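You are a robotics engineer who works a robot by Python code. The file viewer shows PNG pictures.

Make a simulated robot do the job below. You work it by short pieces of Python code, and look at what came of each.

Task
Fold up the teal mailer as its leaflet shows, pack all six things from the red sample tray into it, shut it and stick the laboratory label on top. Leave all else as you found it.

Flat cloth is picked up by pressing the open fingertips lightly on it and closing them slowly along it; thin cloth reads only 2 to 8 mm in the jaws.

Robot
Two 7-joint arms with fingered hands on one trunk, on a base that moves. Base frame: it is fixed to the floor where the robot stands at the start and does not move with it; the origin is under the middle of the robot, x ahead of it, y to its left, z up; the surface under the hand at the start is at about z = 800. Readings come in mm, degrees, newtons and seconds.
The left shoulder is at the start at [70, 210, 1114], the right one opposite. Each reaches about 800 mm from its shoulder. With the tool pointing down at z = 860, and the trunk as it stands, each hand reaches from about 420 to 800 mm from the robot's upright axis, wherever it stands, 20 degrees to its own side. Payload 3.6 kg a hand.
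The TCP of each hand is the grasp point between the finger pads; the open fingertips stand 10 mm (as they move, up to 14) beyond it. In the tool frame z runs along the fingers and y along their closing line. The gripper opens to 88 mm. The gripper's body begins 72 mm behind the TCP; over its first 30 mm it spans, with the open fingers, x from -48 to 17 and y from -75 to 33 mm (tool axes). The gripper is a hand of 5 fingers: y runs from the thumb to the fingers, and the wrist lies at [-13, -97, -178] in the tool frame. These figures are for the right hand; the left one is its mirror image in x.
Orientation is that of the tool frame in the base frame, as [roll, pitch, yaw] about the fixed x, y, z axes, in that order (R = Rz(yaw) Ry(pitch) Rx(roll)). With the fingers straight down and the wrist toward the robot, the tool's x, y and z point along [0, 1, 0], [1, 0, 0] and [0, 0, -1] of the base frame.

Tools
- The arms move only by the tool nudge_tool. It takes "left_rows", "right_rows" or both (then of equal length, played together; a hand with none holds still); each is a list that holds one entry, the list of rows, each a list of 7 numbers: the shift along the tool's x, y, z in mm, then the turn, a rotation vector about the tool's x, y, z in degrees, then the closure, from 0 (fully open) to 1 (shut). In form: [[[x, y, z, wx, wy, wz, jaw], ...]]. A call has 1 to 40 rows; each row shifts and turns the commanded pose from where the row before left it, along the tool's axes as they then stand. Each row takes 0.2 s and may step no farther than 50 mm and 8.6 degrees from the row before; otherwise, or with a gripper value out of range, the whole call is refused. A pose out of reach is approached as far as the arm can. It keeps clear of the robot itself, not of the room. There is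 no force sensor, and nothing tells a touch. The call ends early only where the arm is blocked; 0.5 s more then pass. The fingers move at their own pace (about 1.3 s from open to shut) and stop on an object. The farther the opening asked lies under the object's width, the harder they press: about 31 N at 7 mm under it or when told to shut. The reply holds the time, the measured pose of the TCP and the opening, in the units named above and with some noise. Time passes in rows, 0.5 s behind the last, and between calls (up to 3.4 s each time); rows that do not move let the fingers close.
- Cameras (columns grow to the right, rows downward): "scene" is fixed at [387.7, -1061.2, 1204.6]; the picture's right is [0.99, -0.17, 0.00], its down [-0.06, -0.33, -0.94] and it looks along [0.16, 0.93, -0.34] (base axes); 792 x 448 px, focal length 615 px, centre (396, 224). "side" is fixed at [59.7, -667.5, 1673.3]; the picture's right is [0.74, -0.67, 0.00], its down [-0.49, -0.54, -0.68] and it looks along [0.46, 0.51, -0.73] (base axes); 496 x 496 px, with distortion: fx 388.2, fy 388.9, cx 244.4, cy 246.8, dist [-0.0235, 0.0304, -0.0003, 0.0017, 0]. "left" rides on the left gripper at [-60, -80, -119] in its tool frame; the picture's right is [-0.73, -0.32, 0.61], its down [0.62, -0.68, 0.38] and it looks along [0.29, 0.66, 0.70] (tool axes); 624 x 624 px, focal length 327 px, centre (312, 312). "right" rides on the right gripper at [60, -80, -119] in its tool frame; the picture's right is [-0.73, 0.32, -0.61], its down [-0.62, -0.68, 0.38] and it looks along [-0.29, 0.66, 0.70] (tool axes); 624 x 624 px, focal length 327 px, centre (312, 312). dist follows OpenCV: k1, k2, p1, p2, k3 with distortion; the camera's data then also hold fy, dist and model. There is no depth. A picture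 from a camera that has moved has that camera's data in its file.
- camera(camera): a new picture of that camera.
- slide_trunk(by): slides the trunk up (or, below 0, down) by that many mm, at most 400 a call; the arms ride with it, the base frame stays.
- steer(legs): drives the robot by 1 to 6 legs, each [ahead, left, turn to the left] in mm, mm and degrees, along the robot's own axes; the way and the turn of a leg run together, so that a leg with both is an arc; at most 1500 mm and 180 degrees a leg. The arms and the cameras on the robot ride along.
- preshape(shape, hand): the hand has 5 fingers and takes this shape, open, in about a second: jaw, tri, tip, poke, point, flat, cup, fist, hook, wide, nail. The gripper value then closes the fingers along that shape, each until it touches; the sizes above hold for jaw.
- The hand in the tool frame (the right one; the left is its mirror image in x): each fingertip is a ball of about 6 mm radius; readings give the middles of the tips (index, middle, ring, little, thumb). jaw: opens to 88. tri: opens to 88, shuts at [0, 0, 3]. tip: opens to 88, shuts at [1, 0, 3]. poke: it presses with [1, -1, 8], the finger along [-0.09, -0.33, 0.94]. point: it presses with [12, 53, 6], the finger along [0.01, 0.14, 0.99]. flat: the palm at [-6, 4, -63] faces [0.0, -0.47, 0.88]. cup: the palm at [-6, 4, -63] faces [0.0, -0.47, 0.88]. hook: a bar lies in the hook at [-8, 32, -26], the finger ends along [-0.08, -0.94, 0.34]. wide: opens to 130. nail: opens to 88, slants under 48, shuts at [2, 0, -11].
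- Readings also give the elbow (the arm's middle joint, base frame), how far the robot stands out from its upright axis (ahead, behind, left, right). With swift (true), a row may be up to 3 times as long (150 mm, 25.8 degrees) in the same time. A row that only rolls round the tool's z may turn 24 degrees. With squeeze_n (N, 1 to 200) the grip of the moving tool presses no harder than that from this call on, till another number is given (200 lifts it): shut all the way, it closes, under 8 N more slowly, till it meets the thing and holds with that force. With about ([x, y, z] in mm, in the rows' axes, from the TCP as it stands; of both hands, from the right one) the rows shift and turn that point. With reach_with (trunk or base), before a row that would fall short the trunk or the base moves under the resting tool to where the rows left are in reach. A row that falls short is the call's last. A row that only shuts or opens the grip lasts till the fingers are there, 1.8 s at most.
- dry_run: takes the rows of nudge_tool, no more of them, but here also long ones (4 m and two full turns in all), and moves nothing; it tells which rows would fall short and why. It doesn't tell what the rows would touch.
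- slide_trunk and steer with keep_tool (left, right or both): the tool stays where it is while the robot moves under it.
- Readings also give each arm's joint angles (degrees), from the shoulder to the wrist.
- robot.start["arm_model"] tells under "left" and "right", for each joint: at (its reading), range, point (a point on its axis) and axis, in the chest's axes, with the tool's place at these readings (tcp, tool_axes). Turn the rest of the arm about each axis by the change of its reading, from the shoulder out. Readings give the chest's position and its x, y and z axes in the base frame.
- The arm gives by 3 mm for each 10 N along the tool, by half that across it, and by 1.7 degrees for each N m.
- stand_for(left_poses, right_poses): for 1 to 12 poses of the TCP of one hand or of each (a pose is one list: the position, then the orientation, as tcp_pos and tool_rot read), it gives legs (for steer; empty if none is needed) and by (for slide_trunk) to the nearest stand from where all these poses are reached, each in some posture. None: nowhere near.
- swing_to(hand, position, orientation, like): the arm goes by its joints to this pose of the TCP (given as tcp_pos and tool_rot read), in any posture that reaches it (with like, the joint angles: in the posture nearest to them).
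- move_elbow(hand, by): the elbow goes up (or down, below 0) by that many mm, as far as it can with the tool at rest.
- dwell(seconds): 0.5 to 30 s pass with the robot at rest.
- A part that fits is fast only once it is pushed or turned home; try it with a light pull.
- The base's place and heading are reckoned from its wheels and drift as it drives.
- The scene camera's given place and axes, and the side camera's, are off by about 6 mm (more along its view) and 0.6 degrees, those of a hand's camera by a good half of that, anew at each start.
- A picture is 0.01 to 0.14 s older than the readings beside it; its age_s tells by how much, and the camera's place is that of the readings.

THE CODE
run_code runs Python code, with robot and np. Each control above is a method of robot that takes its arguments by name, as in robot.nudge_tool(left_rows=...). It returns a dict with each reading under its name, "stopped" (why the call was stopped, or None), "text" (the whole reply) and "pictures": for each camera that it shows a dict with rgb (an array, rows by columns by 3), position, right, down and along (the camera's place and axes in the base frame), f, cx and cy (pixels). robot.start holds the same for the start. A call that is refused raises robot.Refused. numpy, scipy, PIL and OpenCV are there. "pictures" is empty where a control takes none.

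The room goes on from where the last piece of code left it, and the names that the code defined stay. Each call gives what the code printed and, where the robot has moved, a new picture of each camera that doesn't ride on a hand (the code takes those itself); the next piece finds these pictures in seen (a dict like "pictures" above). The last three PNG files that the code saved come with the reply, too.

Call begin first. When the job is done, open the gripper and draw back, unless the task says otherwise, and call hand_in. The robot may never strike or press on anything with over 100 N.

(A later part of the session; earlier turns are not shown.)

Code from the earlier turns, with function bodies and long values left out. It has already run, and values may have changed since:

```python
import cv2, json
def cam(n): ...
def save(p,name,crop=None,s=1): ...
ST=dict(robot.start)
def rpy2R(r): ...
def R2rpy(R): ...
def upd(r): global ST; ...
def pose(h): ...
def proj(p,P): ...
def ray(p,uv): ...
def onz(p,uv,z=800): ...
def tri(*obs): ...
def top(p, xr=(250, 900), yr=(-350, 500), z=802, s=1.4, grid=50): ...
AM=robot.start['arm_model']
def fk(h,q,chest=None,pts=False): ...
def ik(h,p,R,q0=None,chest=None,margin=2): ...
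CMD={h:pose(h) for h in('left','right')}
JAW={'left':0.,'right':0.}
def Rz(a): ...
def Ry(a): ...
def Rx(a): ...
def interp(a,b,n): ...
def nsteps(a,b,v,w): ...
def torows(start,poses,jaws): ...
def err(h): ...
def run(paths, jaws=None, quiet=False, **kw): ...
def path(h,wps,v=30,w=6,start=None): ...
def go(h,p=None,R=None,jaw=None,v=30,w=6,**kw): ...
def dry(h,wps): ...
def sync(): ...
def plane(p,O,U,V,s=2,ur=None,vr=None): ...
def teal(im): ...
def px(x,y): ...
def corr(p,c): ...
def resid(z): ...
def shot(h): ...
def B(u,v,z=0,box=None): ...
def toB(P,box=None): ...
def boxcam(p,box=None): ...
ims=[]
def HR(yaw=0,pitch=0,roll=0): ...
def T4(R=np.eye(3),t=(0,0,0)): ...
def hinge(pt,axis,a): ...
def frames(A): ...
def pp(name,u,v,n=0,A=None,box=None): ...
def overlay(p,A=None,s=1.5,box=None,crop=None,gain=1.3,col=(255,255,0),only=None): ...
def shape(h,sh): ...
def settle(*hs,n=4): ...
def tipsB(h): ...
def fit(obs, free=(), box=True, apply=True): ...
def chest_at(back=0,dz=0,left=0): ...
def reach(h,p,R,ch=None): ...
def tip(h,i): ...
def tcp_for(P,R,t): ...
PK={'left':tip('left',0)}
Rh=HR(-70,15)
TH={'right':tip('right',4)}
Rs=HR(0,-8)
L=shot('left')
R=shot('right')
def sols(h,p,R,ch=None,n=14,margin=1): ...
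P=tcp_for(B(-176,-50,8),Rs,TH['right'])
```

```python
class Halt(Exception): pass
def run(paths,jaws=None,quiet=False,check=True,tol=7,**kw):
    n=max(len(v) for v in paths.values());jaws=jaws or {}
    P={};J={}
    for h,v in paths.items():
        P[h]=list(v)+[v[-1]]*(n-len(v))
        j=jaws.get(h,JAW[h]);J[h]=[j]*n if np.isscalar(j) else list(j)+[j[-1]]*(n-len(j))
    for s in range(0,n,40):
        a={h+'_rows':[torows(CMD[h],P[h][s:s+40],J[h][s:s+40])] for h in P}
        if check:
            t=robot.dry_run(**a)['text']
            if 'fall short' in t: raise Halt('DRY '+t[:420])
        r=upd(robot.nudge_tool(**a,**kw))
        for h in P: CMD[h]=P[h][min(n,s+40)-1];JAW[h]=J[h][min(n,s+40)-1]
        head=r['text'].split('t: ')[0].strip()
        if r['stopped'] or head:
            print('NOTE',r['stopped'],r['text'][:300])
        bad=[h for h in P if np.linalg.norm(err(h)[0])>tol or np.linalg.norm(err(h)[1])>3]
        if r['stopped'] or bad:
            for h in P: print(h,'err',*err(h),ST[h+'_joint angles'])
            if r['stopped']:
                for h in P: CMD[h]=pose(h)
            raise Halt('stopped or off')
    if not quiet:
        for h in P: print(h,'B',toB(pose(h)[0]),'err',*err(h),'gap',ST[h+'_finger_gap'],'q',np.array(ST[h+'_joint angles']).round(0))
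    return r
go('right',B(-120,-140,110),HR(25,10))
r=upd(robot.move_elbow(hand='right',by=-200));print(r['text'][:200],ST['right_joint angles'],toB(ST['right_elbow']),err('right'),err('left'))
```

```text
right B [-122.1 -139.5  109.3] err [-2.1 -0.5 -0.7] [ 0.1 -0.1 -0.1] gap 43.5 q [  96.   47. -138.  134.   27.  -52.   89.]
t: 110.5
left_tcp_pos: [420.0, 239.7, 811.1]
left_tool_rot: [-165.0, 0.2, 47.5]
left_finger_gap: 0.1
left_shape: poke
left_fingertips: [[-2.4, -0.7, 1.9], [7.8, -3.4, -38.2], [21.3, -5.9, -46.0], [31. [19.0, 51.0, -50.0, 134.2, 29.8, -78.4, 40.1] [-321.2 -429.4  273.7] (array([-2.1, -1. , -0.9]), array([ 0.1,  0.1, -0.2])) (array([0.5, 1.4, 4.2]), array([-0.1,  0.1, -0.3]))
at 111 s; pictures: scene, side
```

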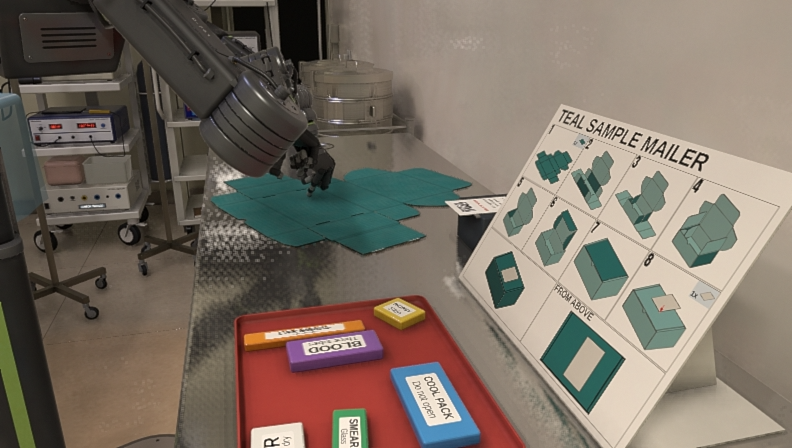

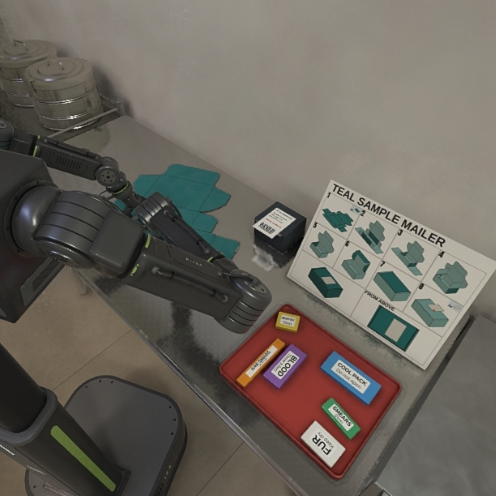

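```python
Rs=HR(10,-8)
go('right',tcp_for(B(-176,-55,40),Rs,TH['right']),Rs)
settle('right',n=2)
go('right',tcp_for(B(-176,-55,14),Rs,TH['right']),Rs,v=8)
for z in [12,11,10,9,8,7,6,5]:
    go('right',tcp_for(B(-176,-55,z),Rs,TH['right']),Rs,quiet=True)
    print(z,*err('right'),tip('right',4),tipsB('right')[4],tipsB('right')[0])
R=shot('right');save(overlay(R),'r.png')
```

```text
right B [-147.3  -50.2   32.4] err [-1.3 -1.1 -0.3] [ 0.1 -0.1 -0.1] gap 43.5 q [  3.  33. -62. 124. -22. -72.  63.]
right B [-146.9  -49.8    7.3] err [-1.1 -0.5  0.6] [ 0.1 -0.  -0.1] gap 43.5 q [  2.  32. -63. 119. -24. -68.  65.]
12 [ 0.5 -0.1  1.5] [ 0.1 -0.  -0.1] [  0.2 -29.4 -11.5] [-175.6  -55.3   13.4] [-120.1  -44.5   21.7]
11 [-0.4 -0.1  0.5] [ 0.1 -0.  -0.1] [  0.2 -29.4 -11.5] [-176.4  -54.8   11.4] [-120.9  -44.    19.7]
10 [ 1.5 -1.   0.4] [ 0.1 -0.1 -0.1] [  0.2 -29.4 -11.5] [-175.1  -56.5   10.3] [-119.6  -45.7   18.6]
9 [0.5 1.3 2.3] [ 0.1 -0.1 -0.1] [  0.2 -29.4 -11.5] [-174.9  -54.    11.2] [-119.5  -43.2   19.5]
8 [-0.4 -0.3  2.1] [ 0.1 -0.1 -0.1] [  0.2 -29.4 -11.5] [-176.5  -55.    10. ] [-121.   -44.2   18.3]
7 [-0.6 -0.6  2.1] [ 0.1 -0.1 -0.1] [  0.2 -29.4 -11.5] [-176.8  -55.2    9. ] [-121.3  -44.4   17.3]
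6 [-0.6 -0.3  3. ] [ 0.1 -0.1 -0.1] [  0.2 -29.4 -11.5] [-176.6  -54.9    8.9] [-121.2  -44.1   17.2]
5 [ 0.7 -1.   2. ] [ 0.1 -0.1 -0.1] [  0.6 -29.  -11.4] [-175.5  -55.7    6.9] [-120.4  -45.3   15.2]
at 119 s; pictures: scene, side, r.png
```

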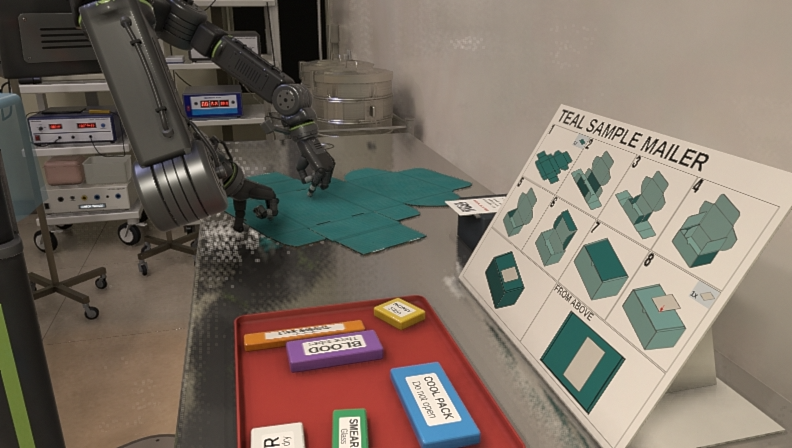

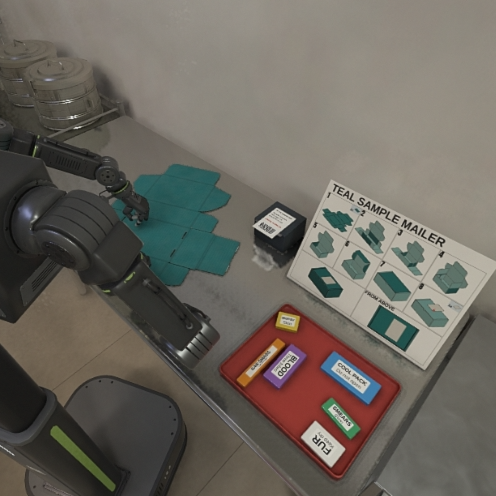

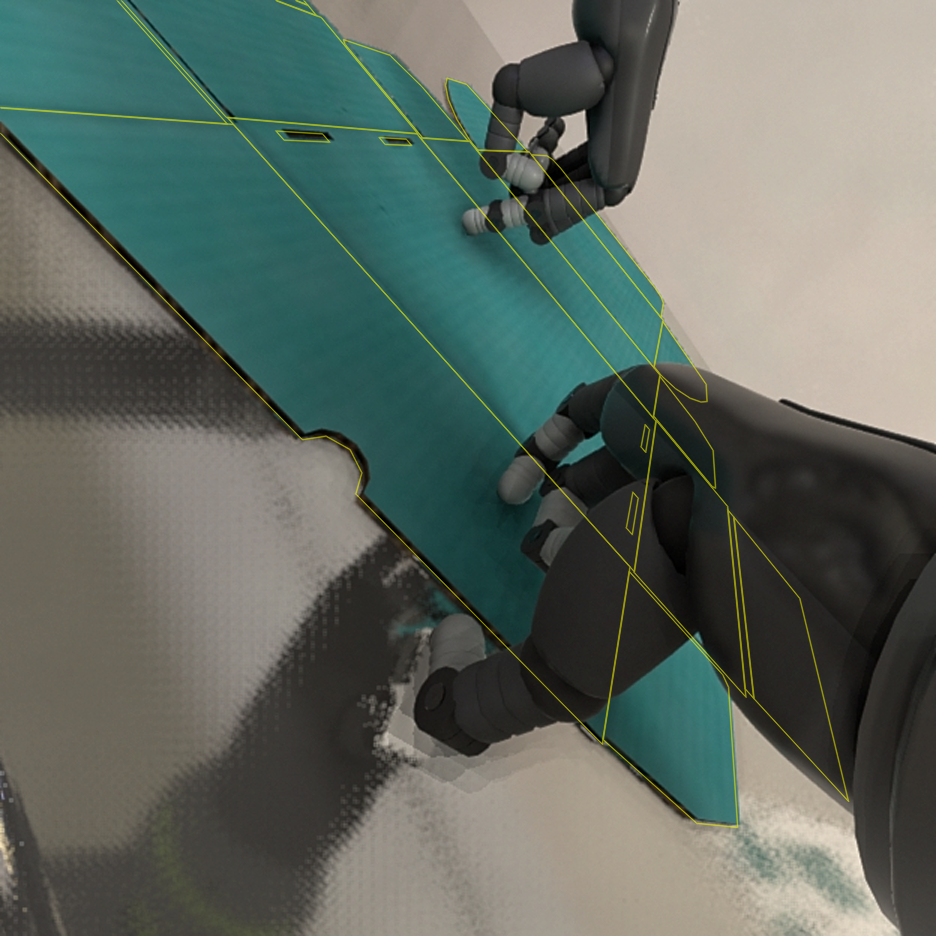

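```python
go('right',tcp_for(B(-176,-55,4.5),Rs,TH['right']),Rs,quiet=True)
for u in [-168,-162,-154]:
    go('right',tcp_for(B(u,-55,4.5),Rs,TH['right']),Rs,quiet=True,v=3)
    print(u,*err('right'),tip('right',4),tipsB('right')[4],tipsB('right')[0],tip('left',0))
R=shot('right');save(overlay(R),'r.png')
```

```text
-168 [-0.2  0.3  2.5] [ 0.1  0.1 -0.1] [  0.6 -29.  -11.4] [-167.7  -54.1    7. ] [-112.5  -43.8   15.1] [-1.8  0.7  3. ]
-162 [-2.4  0.3  3.5] [ 0.   0.1 -0.2] [  0.7 -30.5 -10.9] [-165.   -53.2    7.3] [-108.4  -42.8   16.1] [-1.8  0.7  3. ]
-154 [-2.7  0.2  2.2] [ 0.   0.1 -0.1] [ -0.5 -29.1 -12.2] [-156.   -54.2    7.5] [-100.8  -42.7   14.8] [-1.2  2.5  2.5]
at 123 s; pictures: scene, side, r.png
```

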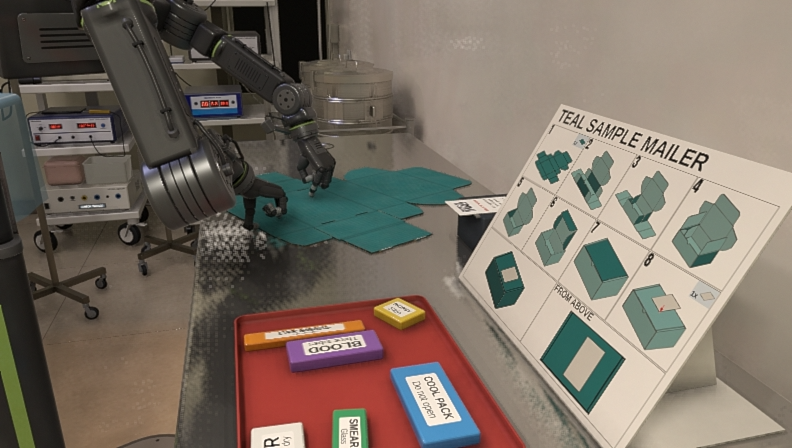

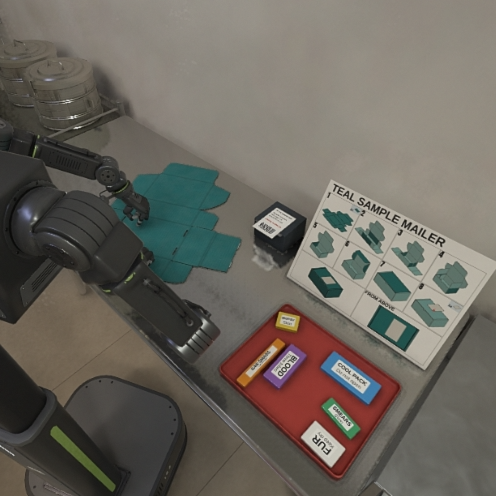

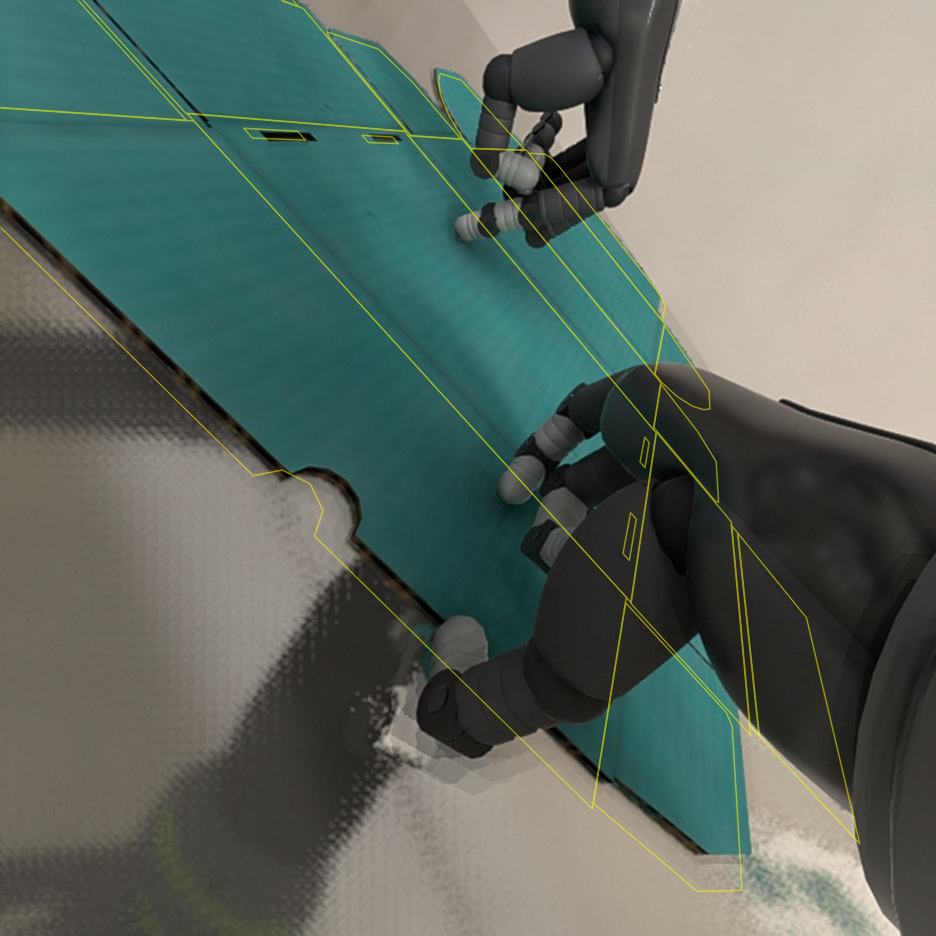

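```python
go('right',tcp_for(B(-170,-55,12),Rs,TH['right']),Rs,quiet=True)
go('left',CMD['left'][0]+[0,0,60],quiet=True)
go('left',B(-40,100,90),HR(-90,-15))
go('right',B(-60,-60,170),HR(0,0))
ims=[]
for j in [.3,.42,.47,.55,.7,.85]:
    go('right',jaw=j,quiet=True);p=shot('left')
    pb=boxcam(p);c=toB(pose('right')[0])
    im=plane(pb,c+np.array([-60,0,50]),np.array([120.,0,0]),np.array([0,0,-70.]),s=5)
    im=np.clip(im*1.6,0,255).astype(np.uint8);cv2.putText(im,f"{j} gap {ST['right_finger_gap']}",(5,20),0,.6,(255,255,0),1)
    for t in tipsB('right')[[0,4]]: cv2.circle(im,(int((t[0]-c[0]+60)*5),int((c[2]+50-t[2])*5)),30,(255,255,0),1)
    ims.append(im);print(j,tip('right',0),tip('right',4))
save(np.vstack([np.hstack(ims[i:i+2]) for i in (0,2,4)]),'a.png')
```

```text
left B [-40.8  99.7  90.5] err [-0.6 -0.6  0.5] [-0.  -0.   0.1] gap 0.1 q [ 59.  49. -90.  95. 121. -38. -75.]
Traceback (most recent call last):
  File "code23", line 5, in <module>
    go('right',B(-60,-60,170),HR(0,0))
    ~~^^^^^^^^^^^^^^^^^^^^^^^^^^^^^^^^
  File "code4", line 27, in go
    return run({h:path(h,[(p,R)],v,w)},None if jaw is None else {h:jaw},**kw)
  File "code20", line 13, in run
    if 'fall short' in t: raise Halt('DRY '+t[:420])
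                          ^^^^^^^^^^^^^^^^^^^^^^^^^^
Halt: DRY right hand would fall short: row 5, 6, 7 (row 5: the arm would meet the robot's body; short by 9.0 mm and 1.0 degrees; another posture of the arm reaches the last pose; with reach_with the robot looks for a place from which the rows are in reach)
right fingertips at the last pose, as now bent (base frame): [[418.0, 114.0, 982.0], [395.0, 92.0, 1011.0], [399.0, 78.0, 1017.0], [402.0, 70.0, 1023.0], [369.0, 88.0, 982.0
at 128 s; pictures: scene, side
```

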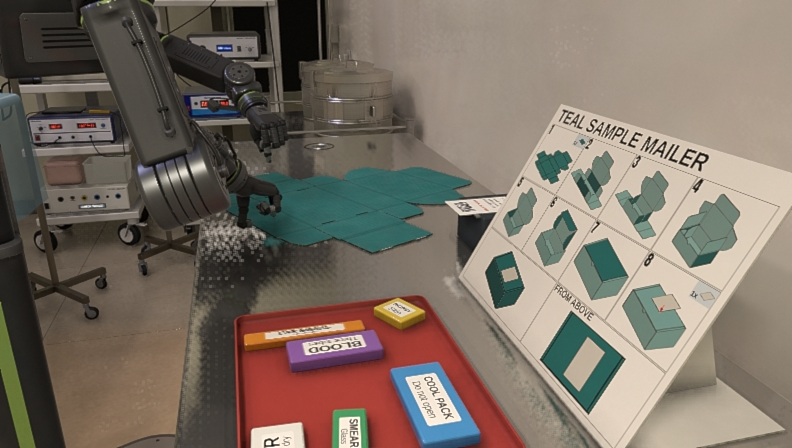

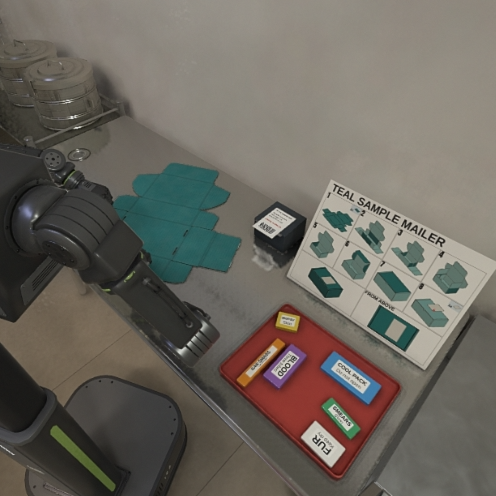

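```python
go('left',B(30,80,45),HR(-90,-15))
go('right',B(-20,-70,120),HR(0,0))
def nailviews(js):
  ims=[]
  for j in js:
    go('right',jaw=j,quiet=True);p=shot('left')
    pb=boxcam(p);c=toB(pose('right')[0])
    im=plane(pb,c+np.array([-60,0,50]),np.array([120.,0,0]),np.array([0,0,-70.]),s=5)
    im=np.clip(im*1.6,0,255).astype(np.uint8);cv2.putText(im,f"{j} gap {ST['right_finger_gap']}",(5,20),0,.6,(255,255,0),1)
    for t in tipsB('right')[[0,4]]: cv2.circle(im,(int((t[0]-c[0]+60)*5),int((c[2]+50-t[2])*5)),30,(255,255,0),1)
    ims.append(im);print(j,tip('right',0),tip('right',4))
  save(np.vstack([np.hstack(ims[i:i+2]) for i in (0,2,4)]),'a.png');save(p,'l.png',s=1.5)
nailviews([.3,.42,.47,.55,.7,.85])
```

```text
left B [28.4 79.6 45.6] err [-1.3 -1.1  0.6] [-0.   0.1  0. ] gap 0.1 q [ 56.  33. -86.  68. 127. -47. -87.]
right B [-19.2 -70.5 120.6] err [ 0.9 -0.1  0.6] [-0.   0.1  0.2] gap 43.6 q [  74.   35. -106.  118.   28.  -77.   98.]
0.3 [ 0.6 37.6 -2.1] [ -0.1 -36.   -4.5]
0.42 [-0.4 30.9 -8.5] [  0. -32. -10.]
0.47 [  1.1  22.  -10.8] [  0.  -22.9 -12.4]
0.55 [  0.7  25.9 -10.6] [ -0.5 -26.7 -10.8]
0.7 [  1.   18.6 -10.9] [  0.6 -21.5 -11.8]
0.85 [  2.1  11.9 -10.5] [  1.8 -10.7 -11.7]
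at 138 s; pictures: scene, side, a.png, l.png
```

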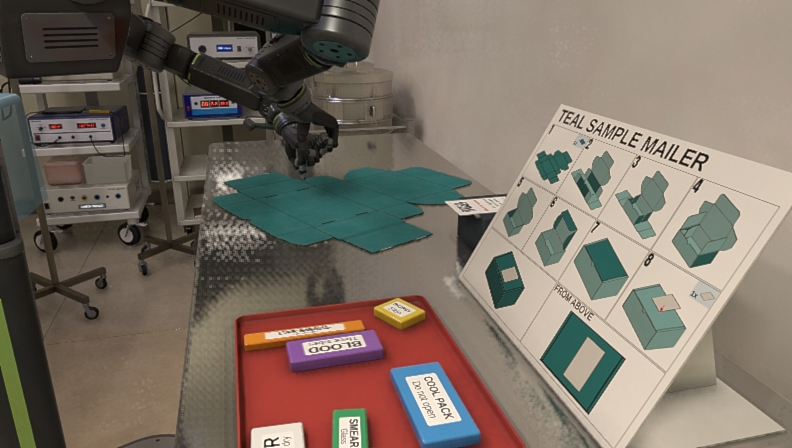

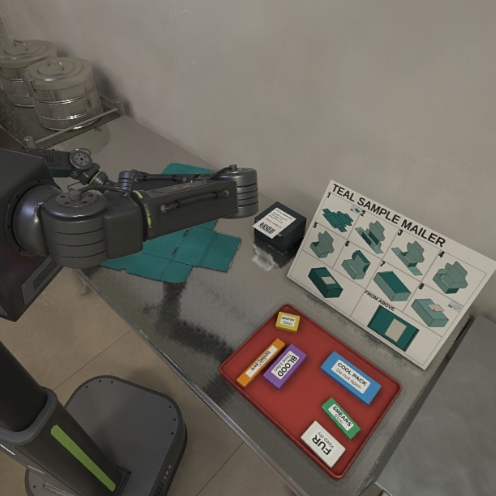

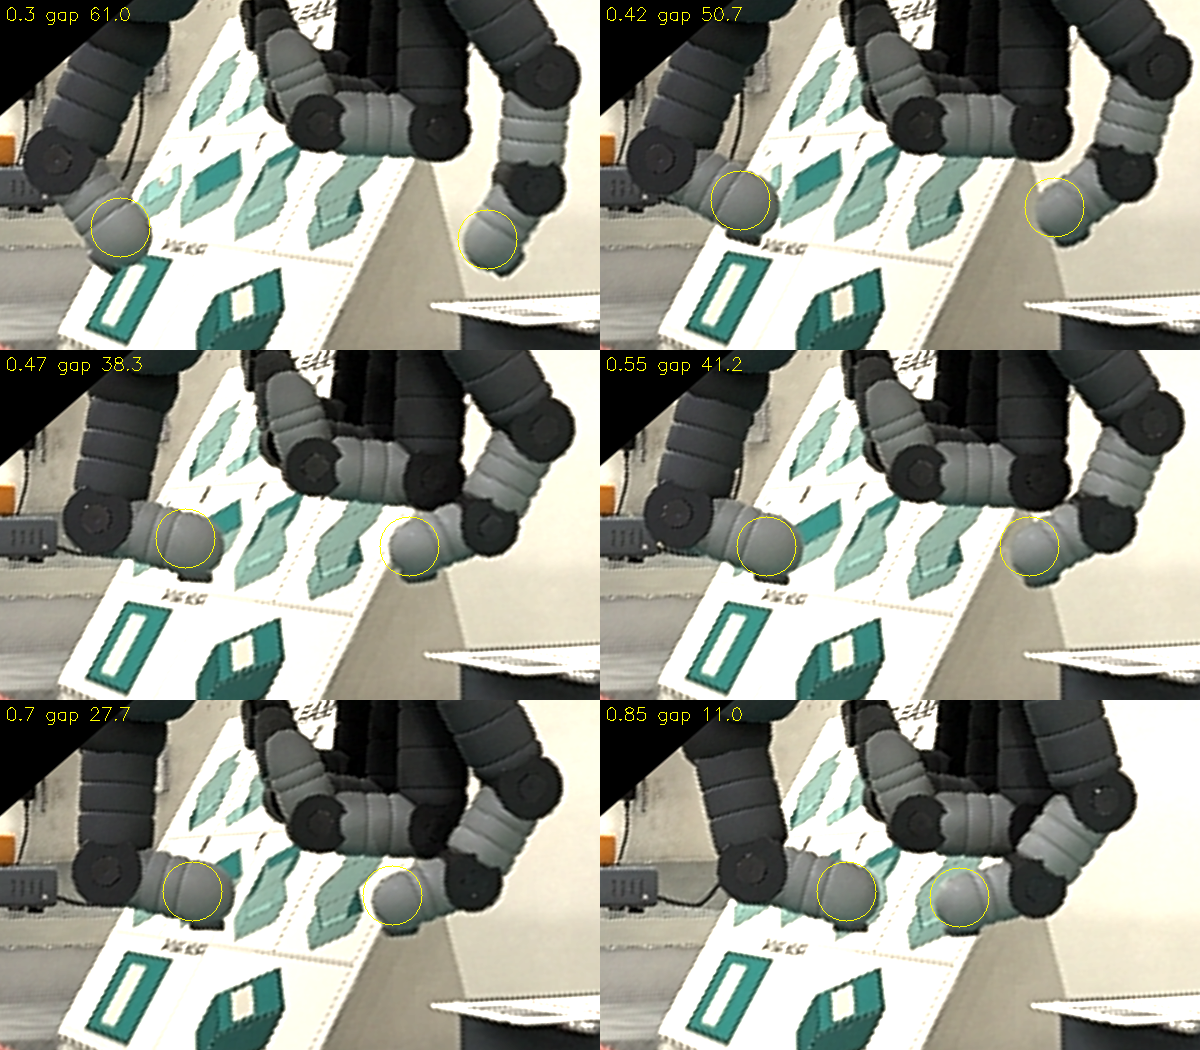

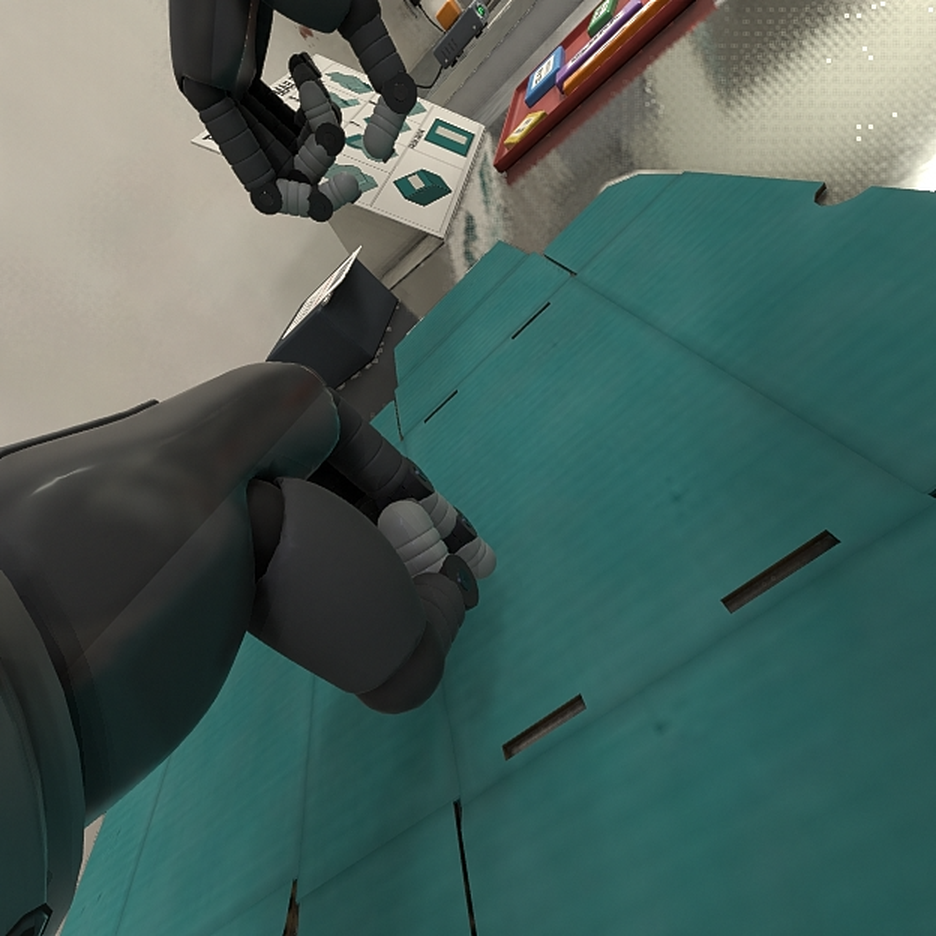

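```python
L=shot('left')
fit([(L,'base',(40.5,-111.5,1),(441,407),1.5),(L,'base',(-40.5,-111.5,1),(531,321),1.5),(L,'base',(40.5,111.5,1),(543,727),1.5),(L,'base',(-40.5,111.5,1),(781,571),1.5)])
go('right',B(-110,-150,110),HR(20,0),jaw=.45)
go('left',B(15,45,60),HR(-90,0));shape('left','jaw')
print(ST['left_fingertips'])
go('left',B(15,45,16),HR(-90,0),v=10)
for z in [13,11,9,7,5,3]:
    go('left',B(15,45,z),quiet=True);print(z,err('left')[0],tipsB('left')[[0,1,2,4]].ravel(),ST['left_finger_gap'])
L=shot('left');R=shot('right');save(overlay(L),'l.png');save(overlay(R),'r.png')
```

```text
box [426.9 183.7  29.6] {} res [-0.1 -0.3  0.  -0.4  0.6  0.4 -0.5 -0.1]
right B [-110.4 -151.5  111.2] err [ 0.4 -1.5  1.2] [ 0.3  0.1 -0.1] gap 48.8 q [  74.   61. -116.  134.   15.  -56.   80.]
left B [16.3 43.8 58.8] err [ 1.7 -0.5 -1.2] [ 0.1  0.  -0.1] gap 0.1 q [  71.   28. -104.   78.  110.  -38.  -56.]
[[-3.4, 46.1, 3.4], [8.6, 46.6, 4.4], [23.0, 42.0, 1.6], [36.7, 39.8, -12.7], [0.2, -48.7, 2.2]]
left B [15.6 45.7 15.3] err [ 0.2  0.9 -0.7] [-0.   0.1 -0.1] gap 82.0 q [  64.   25. -101.   70.  111.  -37.  -63.]
13 [0.3 0.4 0.6] [10.5 -3.3 10.2 24.8 -4.6  9.7 38.3 -4.6 13.2 15.4 95.  12.9] 82.0
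11 [ 0.4 -1.6  2.2] [ 9.6 -5.   9.9 23.5 -6.  10.2 37.4 -6.4 12.9 14.5 93.2 12.4] 82.0
9 [-0.3  0.3  2. ] [10.  -3.1  7.9 24.7 -4.7  9.6 37.8 -4.4 11.  14.9 95.2  9.9] 80.8
7 [-0.4  0.4  4. ] [ 9.8 -2.9  8.1 23.3 -4.6  8.4 37.6 -4.3 11.2 14.9 95.4  9.8] 81.7
5 [-0.5  0.1  6.1] [ 9.7 -3.2  8.5 23.2 -4.8  8.8 37.5 -4.5 11.7 14.6 95.1  9.5] 81.8
left err [-0.5  0.4  7.6] [-0.8 -0.9  0. ] [62.7, 25.3, -99.4, 68.7, 111.8, -37.4, -65.6]
Traceback (most recent call last):
  File "code25", line 9, in <module>
    go('left',B(15,45,z),quiet=True);print(z,err('left')[0],tipsB('left')[[0,1,2,4]].ravel(),ST['left_finger_gap'])
    ~~^^^^^^^^^^^^^^^^^^^^^^^^^^^^^^
  File "code4", line 27, in go
    return run({h:path(h,[(p,R)],v,w)},None if jaw is None else {h:jaw},**kw)
  File "code20", line 24, in run
    raise Halt('stopped or off')
Halt: stopped or off
at 147 s; pictures: scene, side
```

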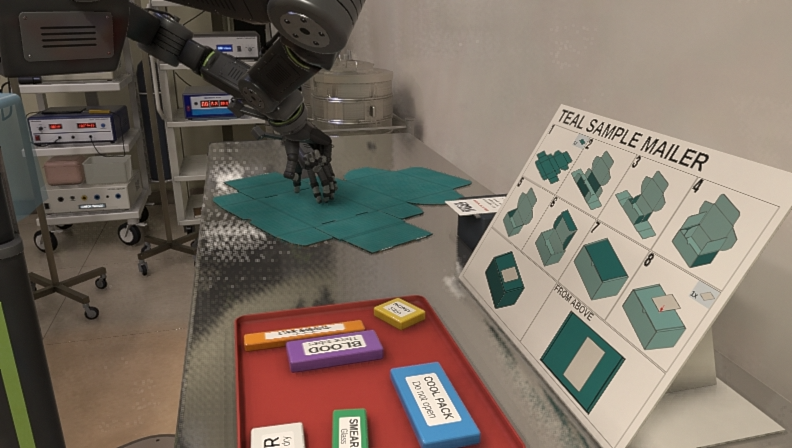

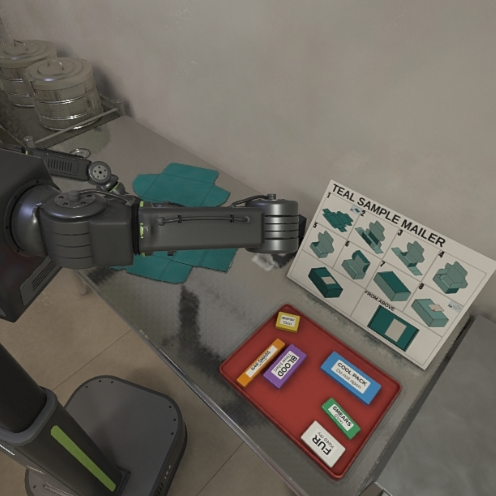

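```python
go('left',B(15,45,6),quiet=True)
r=upd(robot.move_elbow(hand='right',by=-200));print(ST['right_joint angles'])
TH['right']=tip('right',4);print(ST['right_fingertips'])
Rs=HR(8,-8)
go('right',tcp_for(B(-172,-55,40),Rs,TH['right']),Rs)
go('right',tcp_for(B(-172,-55,14),Rs,TH['right']),Rs,v=8)
for z in [10,8,7,6,5]:
    go('right',tcp_for(B(-172,-55,z),Rs,TH['right']),Rs,quiet=True)
    print(z,*err('right'),tip('right',4),tipsB('right')[4],tipsB('right')[0])
R=shot('right');save(overlay(R),'r.png');L=shot('left');save(overlay(L),'l.png')
```

```text
[-3.9, 38.6, -23.6, 134.4, 20.8, -74.5, 22.5]
[[0.5, 30.1, -10.1], [-6.5, -3.3, -38.7], [-20.3, -6.4, -46.0], [-31.0, -6.8, -51.3], [-0.2, -30.6, -10.9]]
right B [-140.8  -49.5   33.3] err [-0.7  0.6 -0.2] [-0.1 -0.1  0.2] gap 48.8 q [-15.  17. -38. 123. -22. -63.  36.]
right B [-139.7  -50.6    8.3] err [0.8 0.1 0.8] [-0.1 -0.1  0.2] gap 48.8 q [-16.  17. -38. 118. -23. -58.  38.]
10 [ 2.  -0.2  0.6] [-0.1 -0.1  0.2] [ -0.2 -30.6 -10.9] [-170.3  -56.2   10.6] [-110.8  -46.9   18.3]
8 [1.1 1.2 1.3] [-0.1 -0.1  0.2] [ -0.2 -30.6 -10.9] [-170.4  -54.6    9.3] [-110.9  -45.3   17. ]
7 [1.1 1.  1.8] [-0.1 -0.1  0.2] [ -0.2 -30.6 -10.9] [-170.5  -54.8    8.8] [-111.   -45.4   16.5]
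6 [0.8 1.6 1.3] [-0.1 -0.1  0.2] [ -0.2 -30.6 -10.9] [-170.5  -54.1    7.3] [-111.   -44.8   15. ]
5 [0.7 1.5 2.1] [-0.1  0.   0.2] [ -0.2 -30.6 -10.9] [-170.6  -54.1    7.2] [-111.1  -44.8   14.7]
at 158 s; pictures: scene, side, r.png, l.png
```

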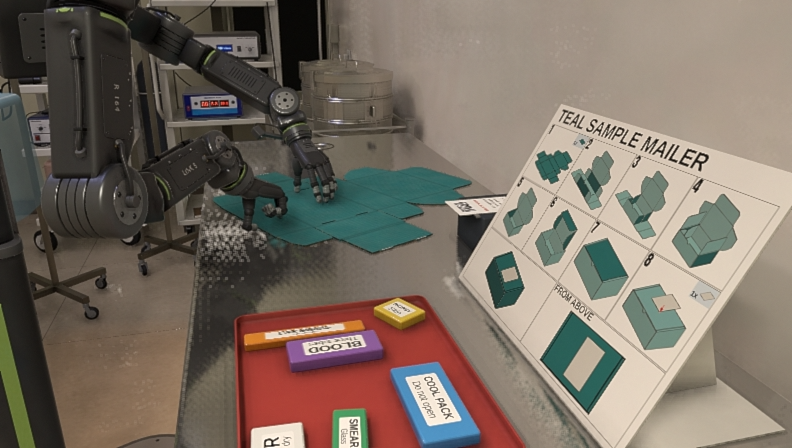

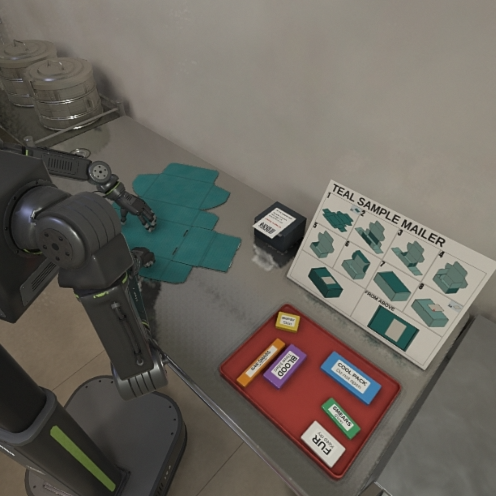

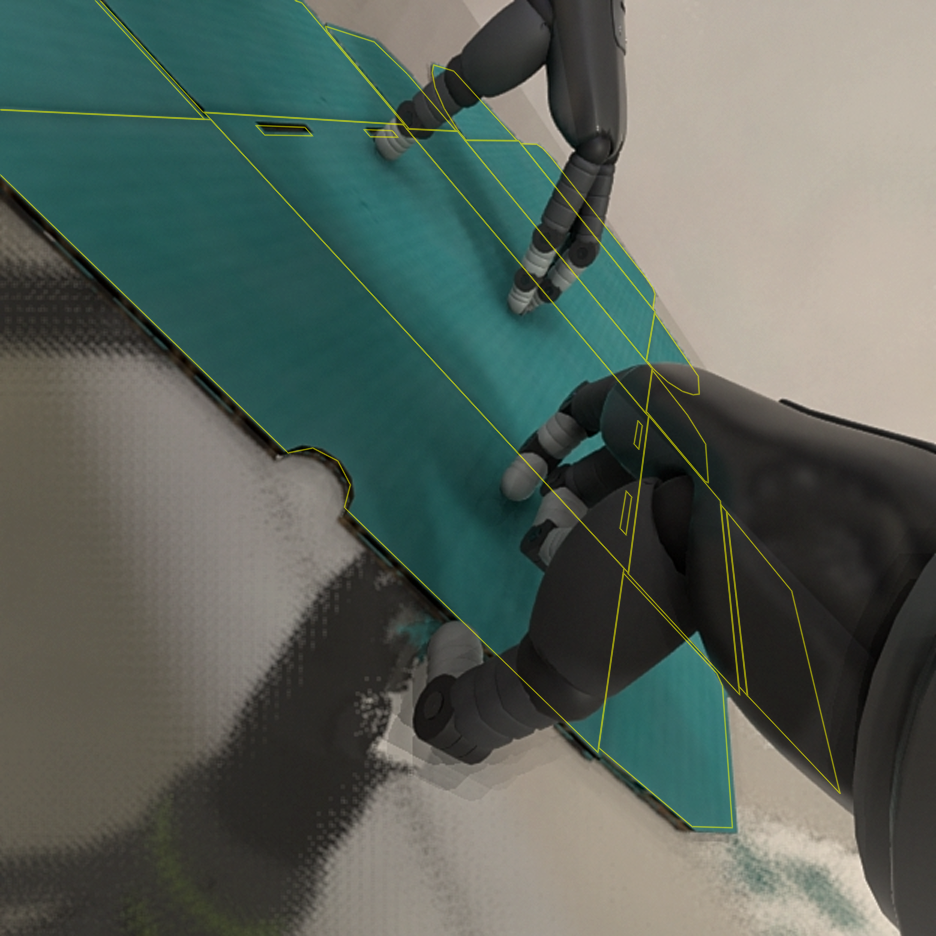

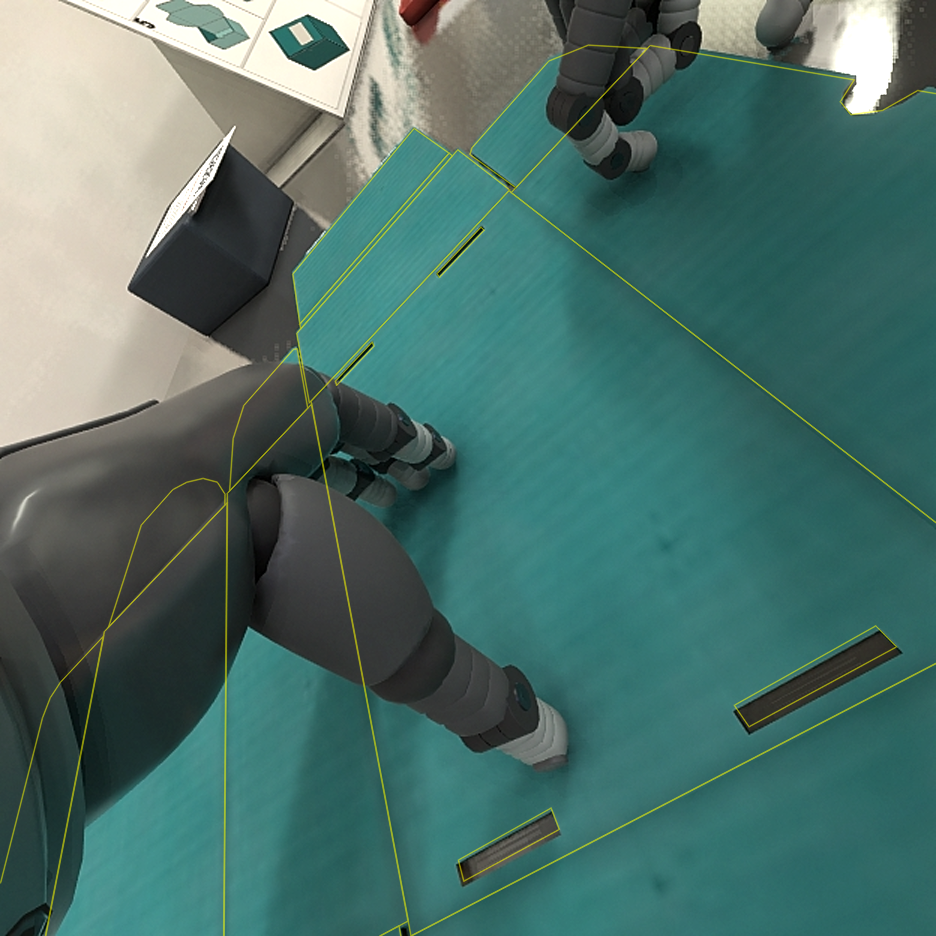

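```python
def rep(h,i=4): print(err(h)[0],tip(h,i),tipsB(h)[i],'gap',ST[h+'_finger_gap'])
for u,z in [(-166,5),(-163,5),(-161,5),(-160,5.5),(-159.5,9),(-158.5,17)]:
    go('right',tcp_for(B(u,-55,z),Rs,TH['right']),Rs,quiet=True,v=2);print(u,z,end=' ');rep('right')
R=shot('right');save(overlay(R),'r.png');L=shot('left');save(overlay(L,s=3,crop=(300,0,624,200)),'l.png')
```

```text
-166 5 [ 0.8 -0.7  2.3] [ -0.2 -30.6 -10.9] [-165.6  -56.1    7.6] gap 48.6
-163 5 [-0.2  0.   1.5] [  0.4 -30.7 -11.4] [-163.4  -54.4    7.2] gap 48.7
-161 5 [-0.8 -0.1  2.3] [  0.5 -32.  -10.5] [-163.1  -54.3    7. ] gap 48.7
-160 5.5 [-1.2 -0.6  1.7] [ -0.1 -31.  -11. ] [-161.7  -54.9    7.5] gap 48.8
-159.5 9 [ 0.7 -0.7 -0.5] [ -0.1 -30.1 -10.7] [-158.7  -56.     8.5] gap 48.1
-158.5 17 [-0.7 -1.3 -1. ] [  0.4 -30.3 -11.3] [-159.6  -55.2   16.6] gap 48.2
at 164 s; pictures: scene, side, r.png, l.png
```

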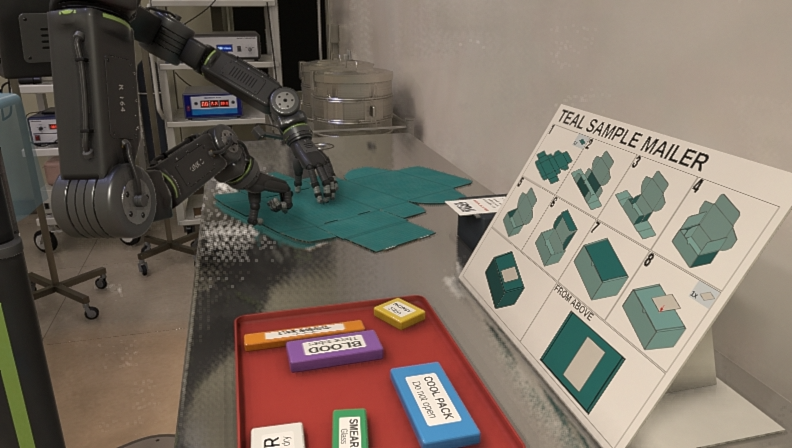

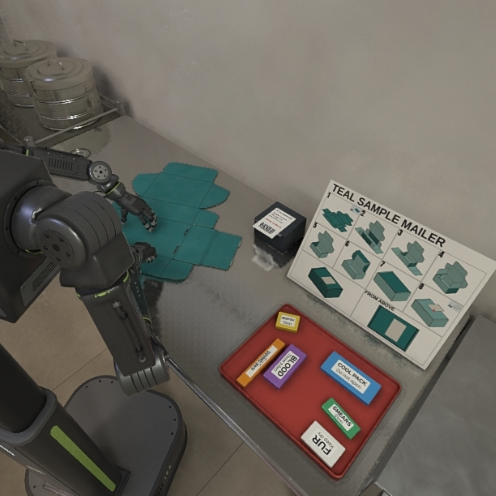

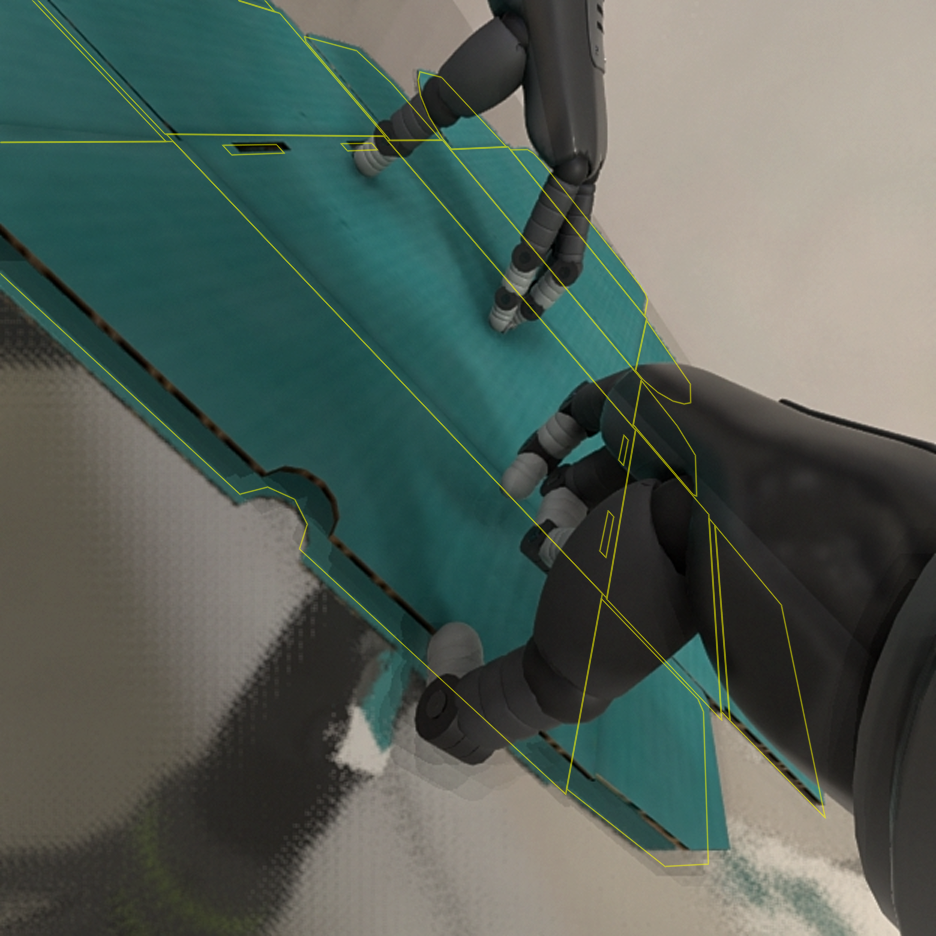

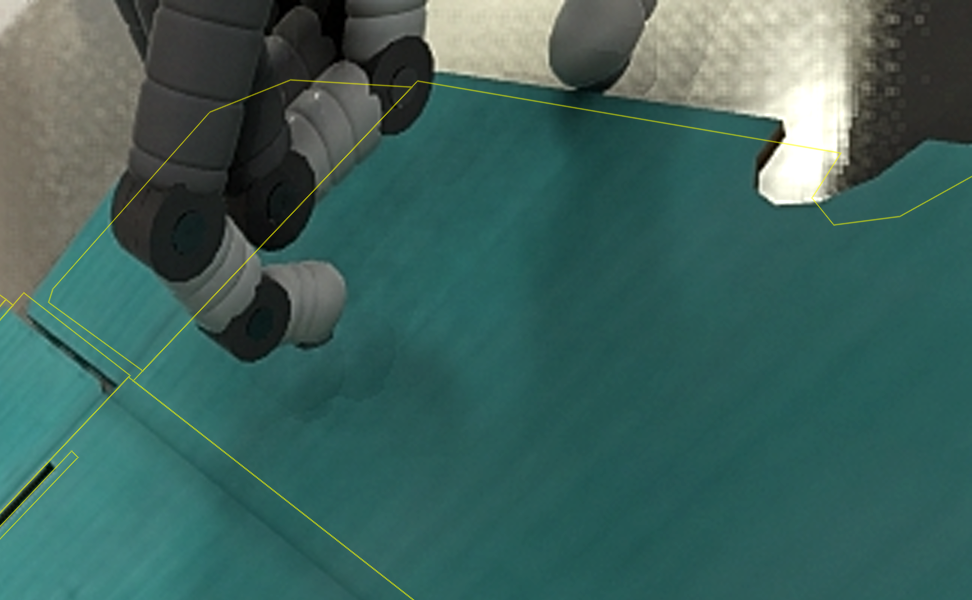

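```python
NL=TH['right']+[0,4.5,7.5]
def arcF(th,r,pitch,v=-55,t=NL,hu=-74.5,yaw=8):
    R=HR(yaw,pitch);a=np.radians(th);return tcp_for(B(hu-r*np.cos(a),v,1.5+r*np.sin(a)),R,t),R
run({'right':[arcF(th,79,-8+(th-6)*.5) for th in np.arange(8,51,2.)]});rep('right')
R=shot('right');save(overlay(R,{'F':50}),'r.png');L=shot('left');save(overlay(L,{'F':50}),'l.png')
```

```text
right B [-99.7 -51.6  52.9] err [1.3 0.4 0.5] [0.2 0.1 0. ] gap 48.1 q [  73.   31. -115.  115.   35.  -67.   94.]
[1.3 0.4 0.5] [  0.4 -30.  -10.8] [-126.   -55.    70.6] gap 48.1
at 170 s; pictures: scene, side, r.png, l.png
```

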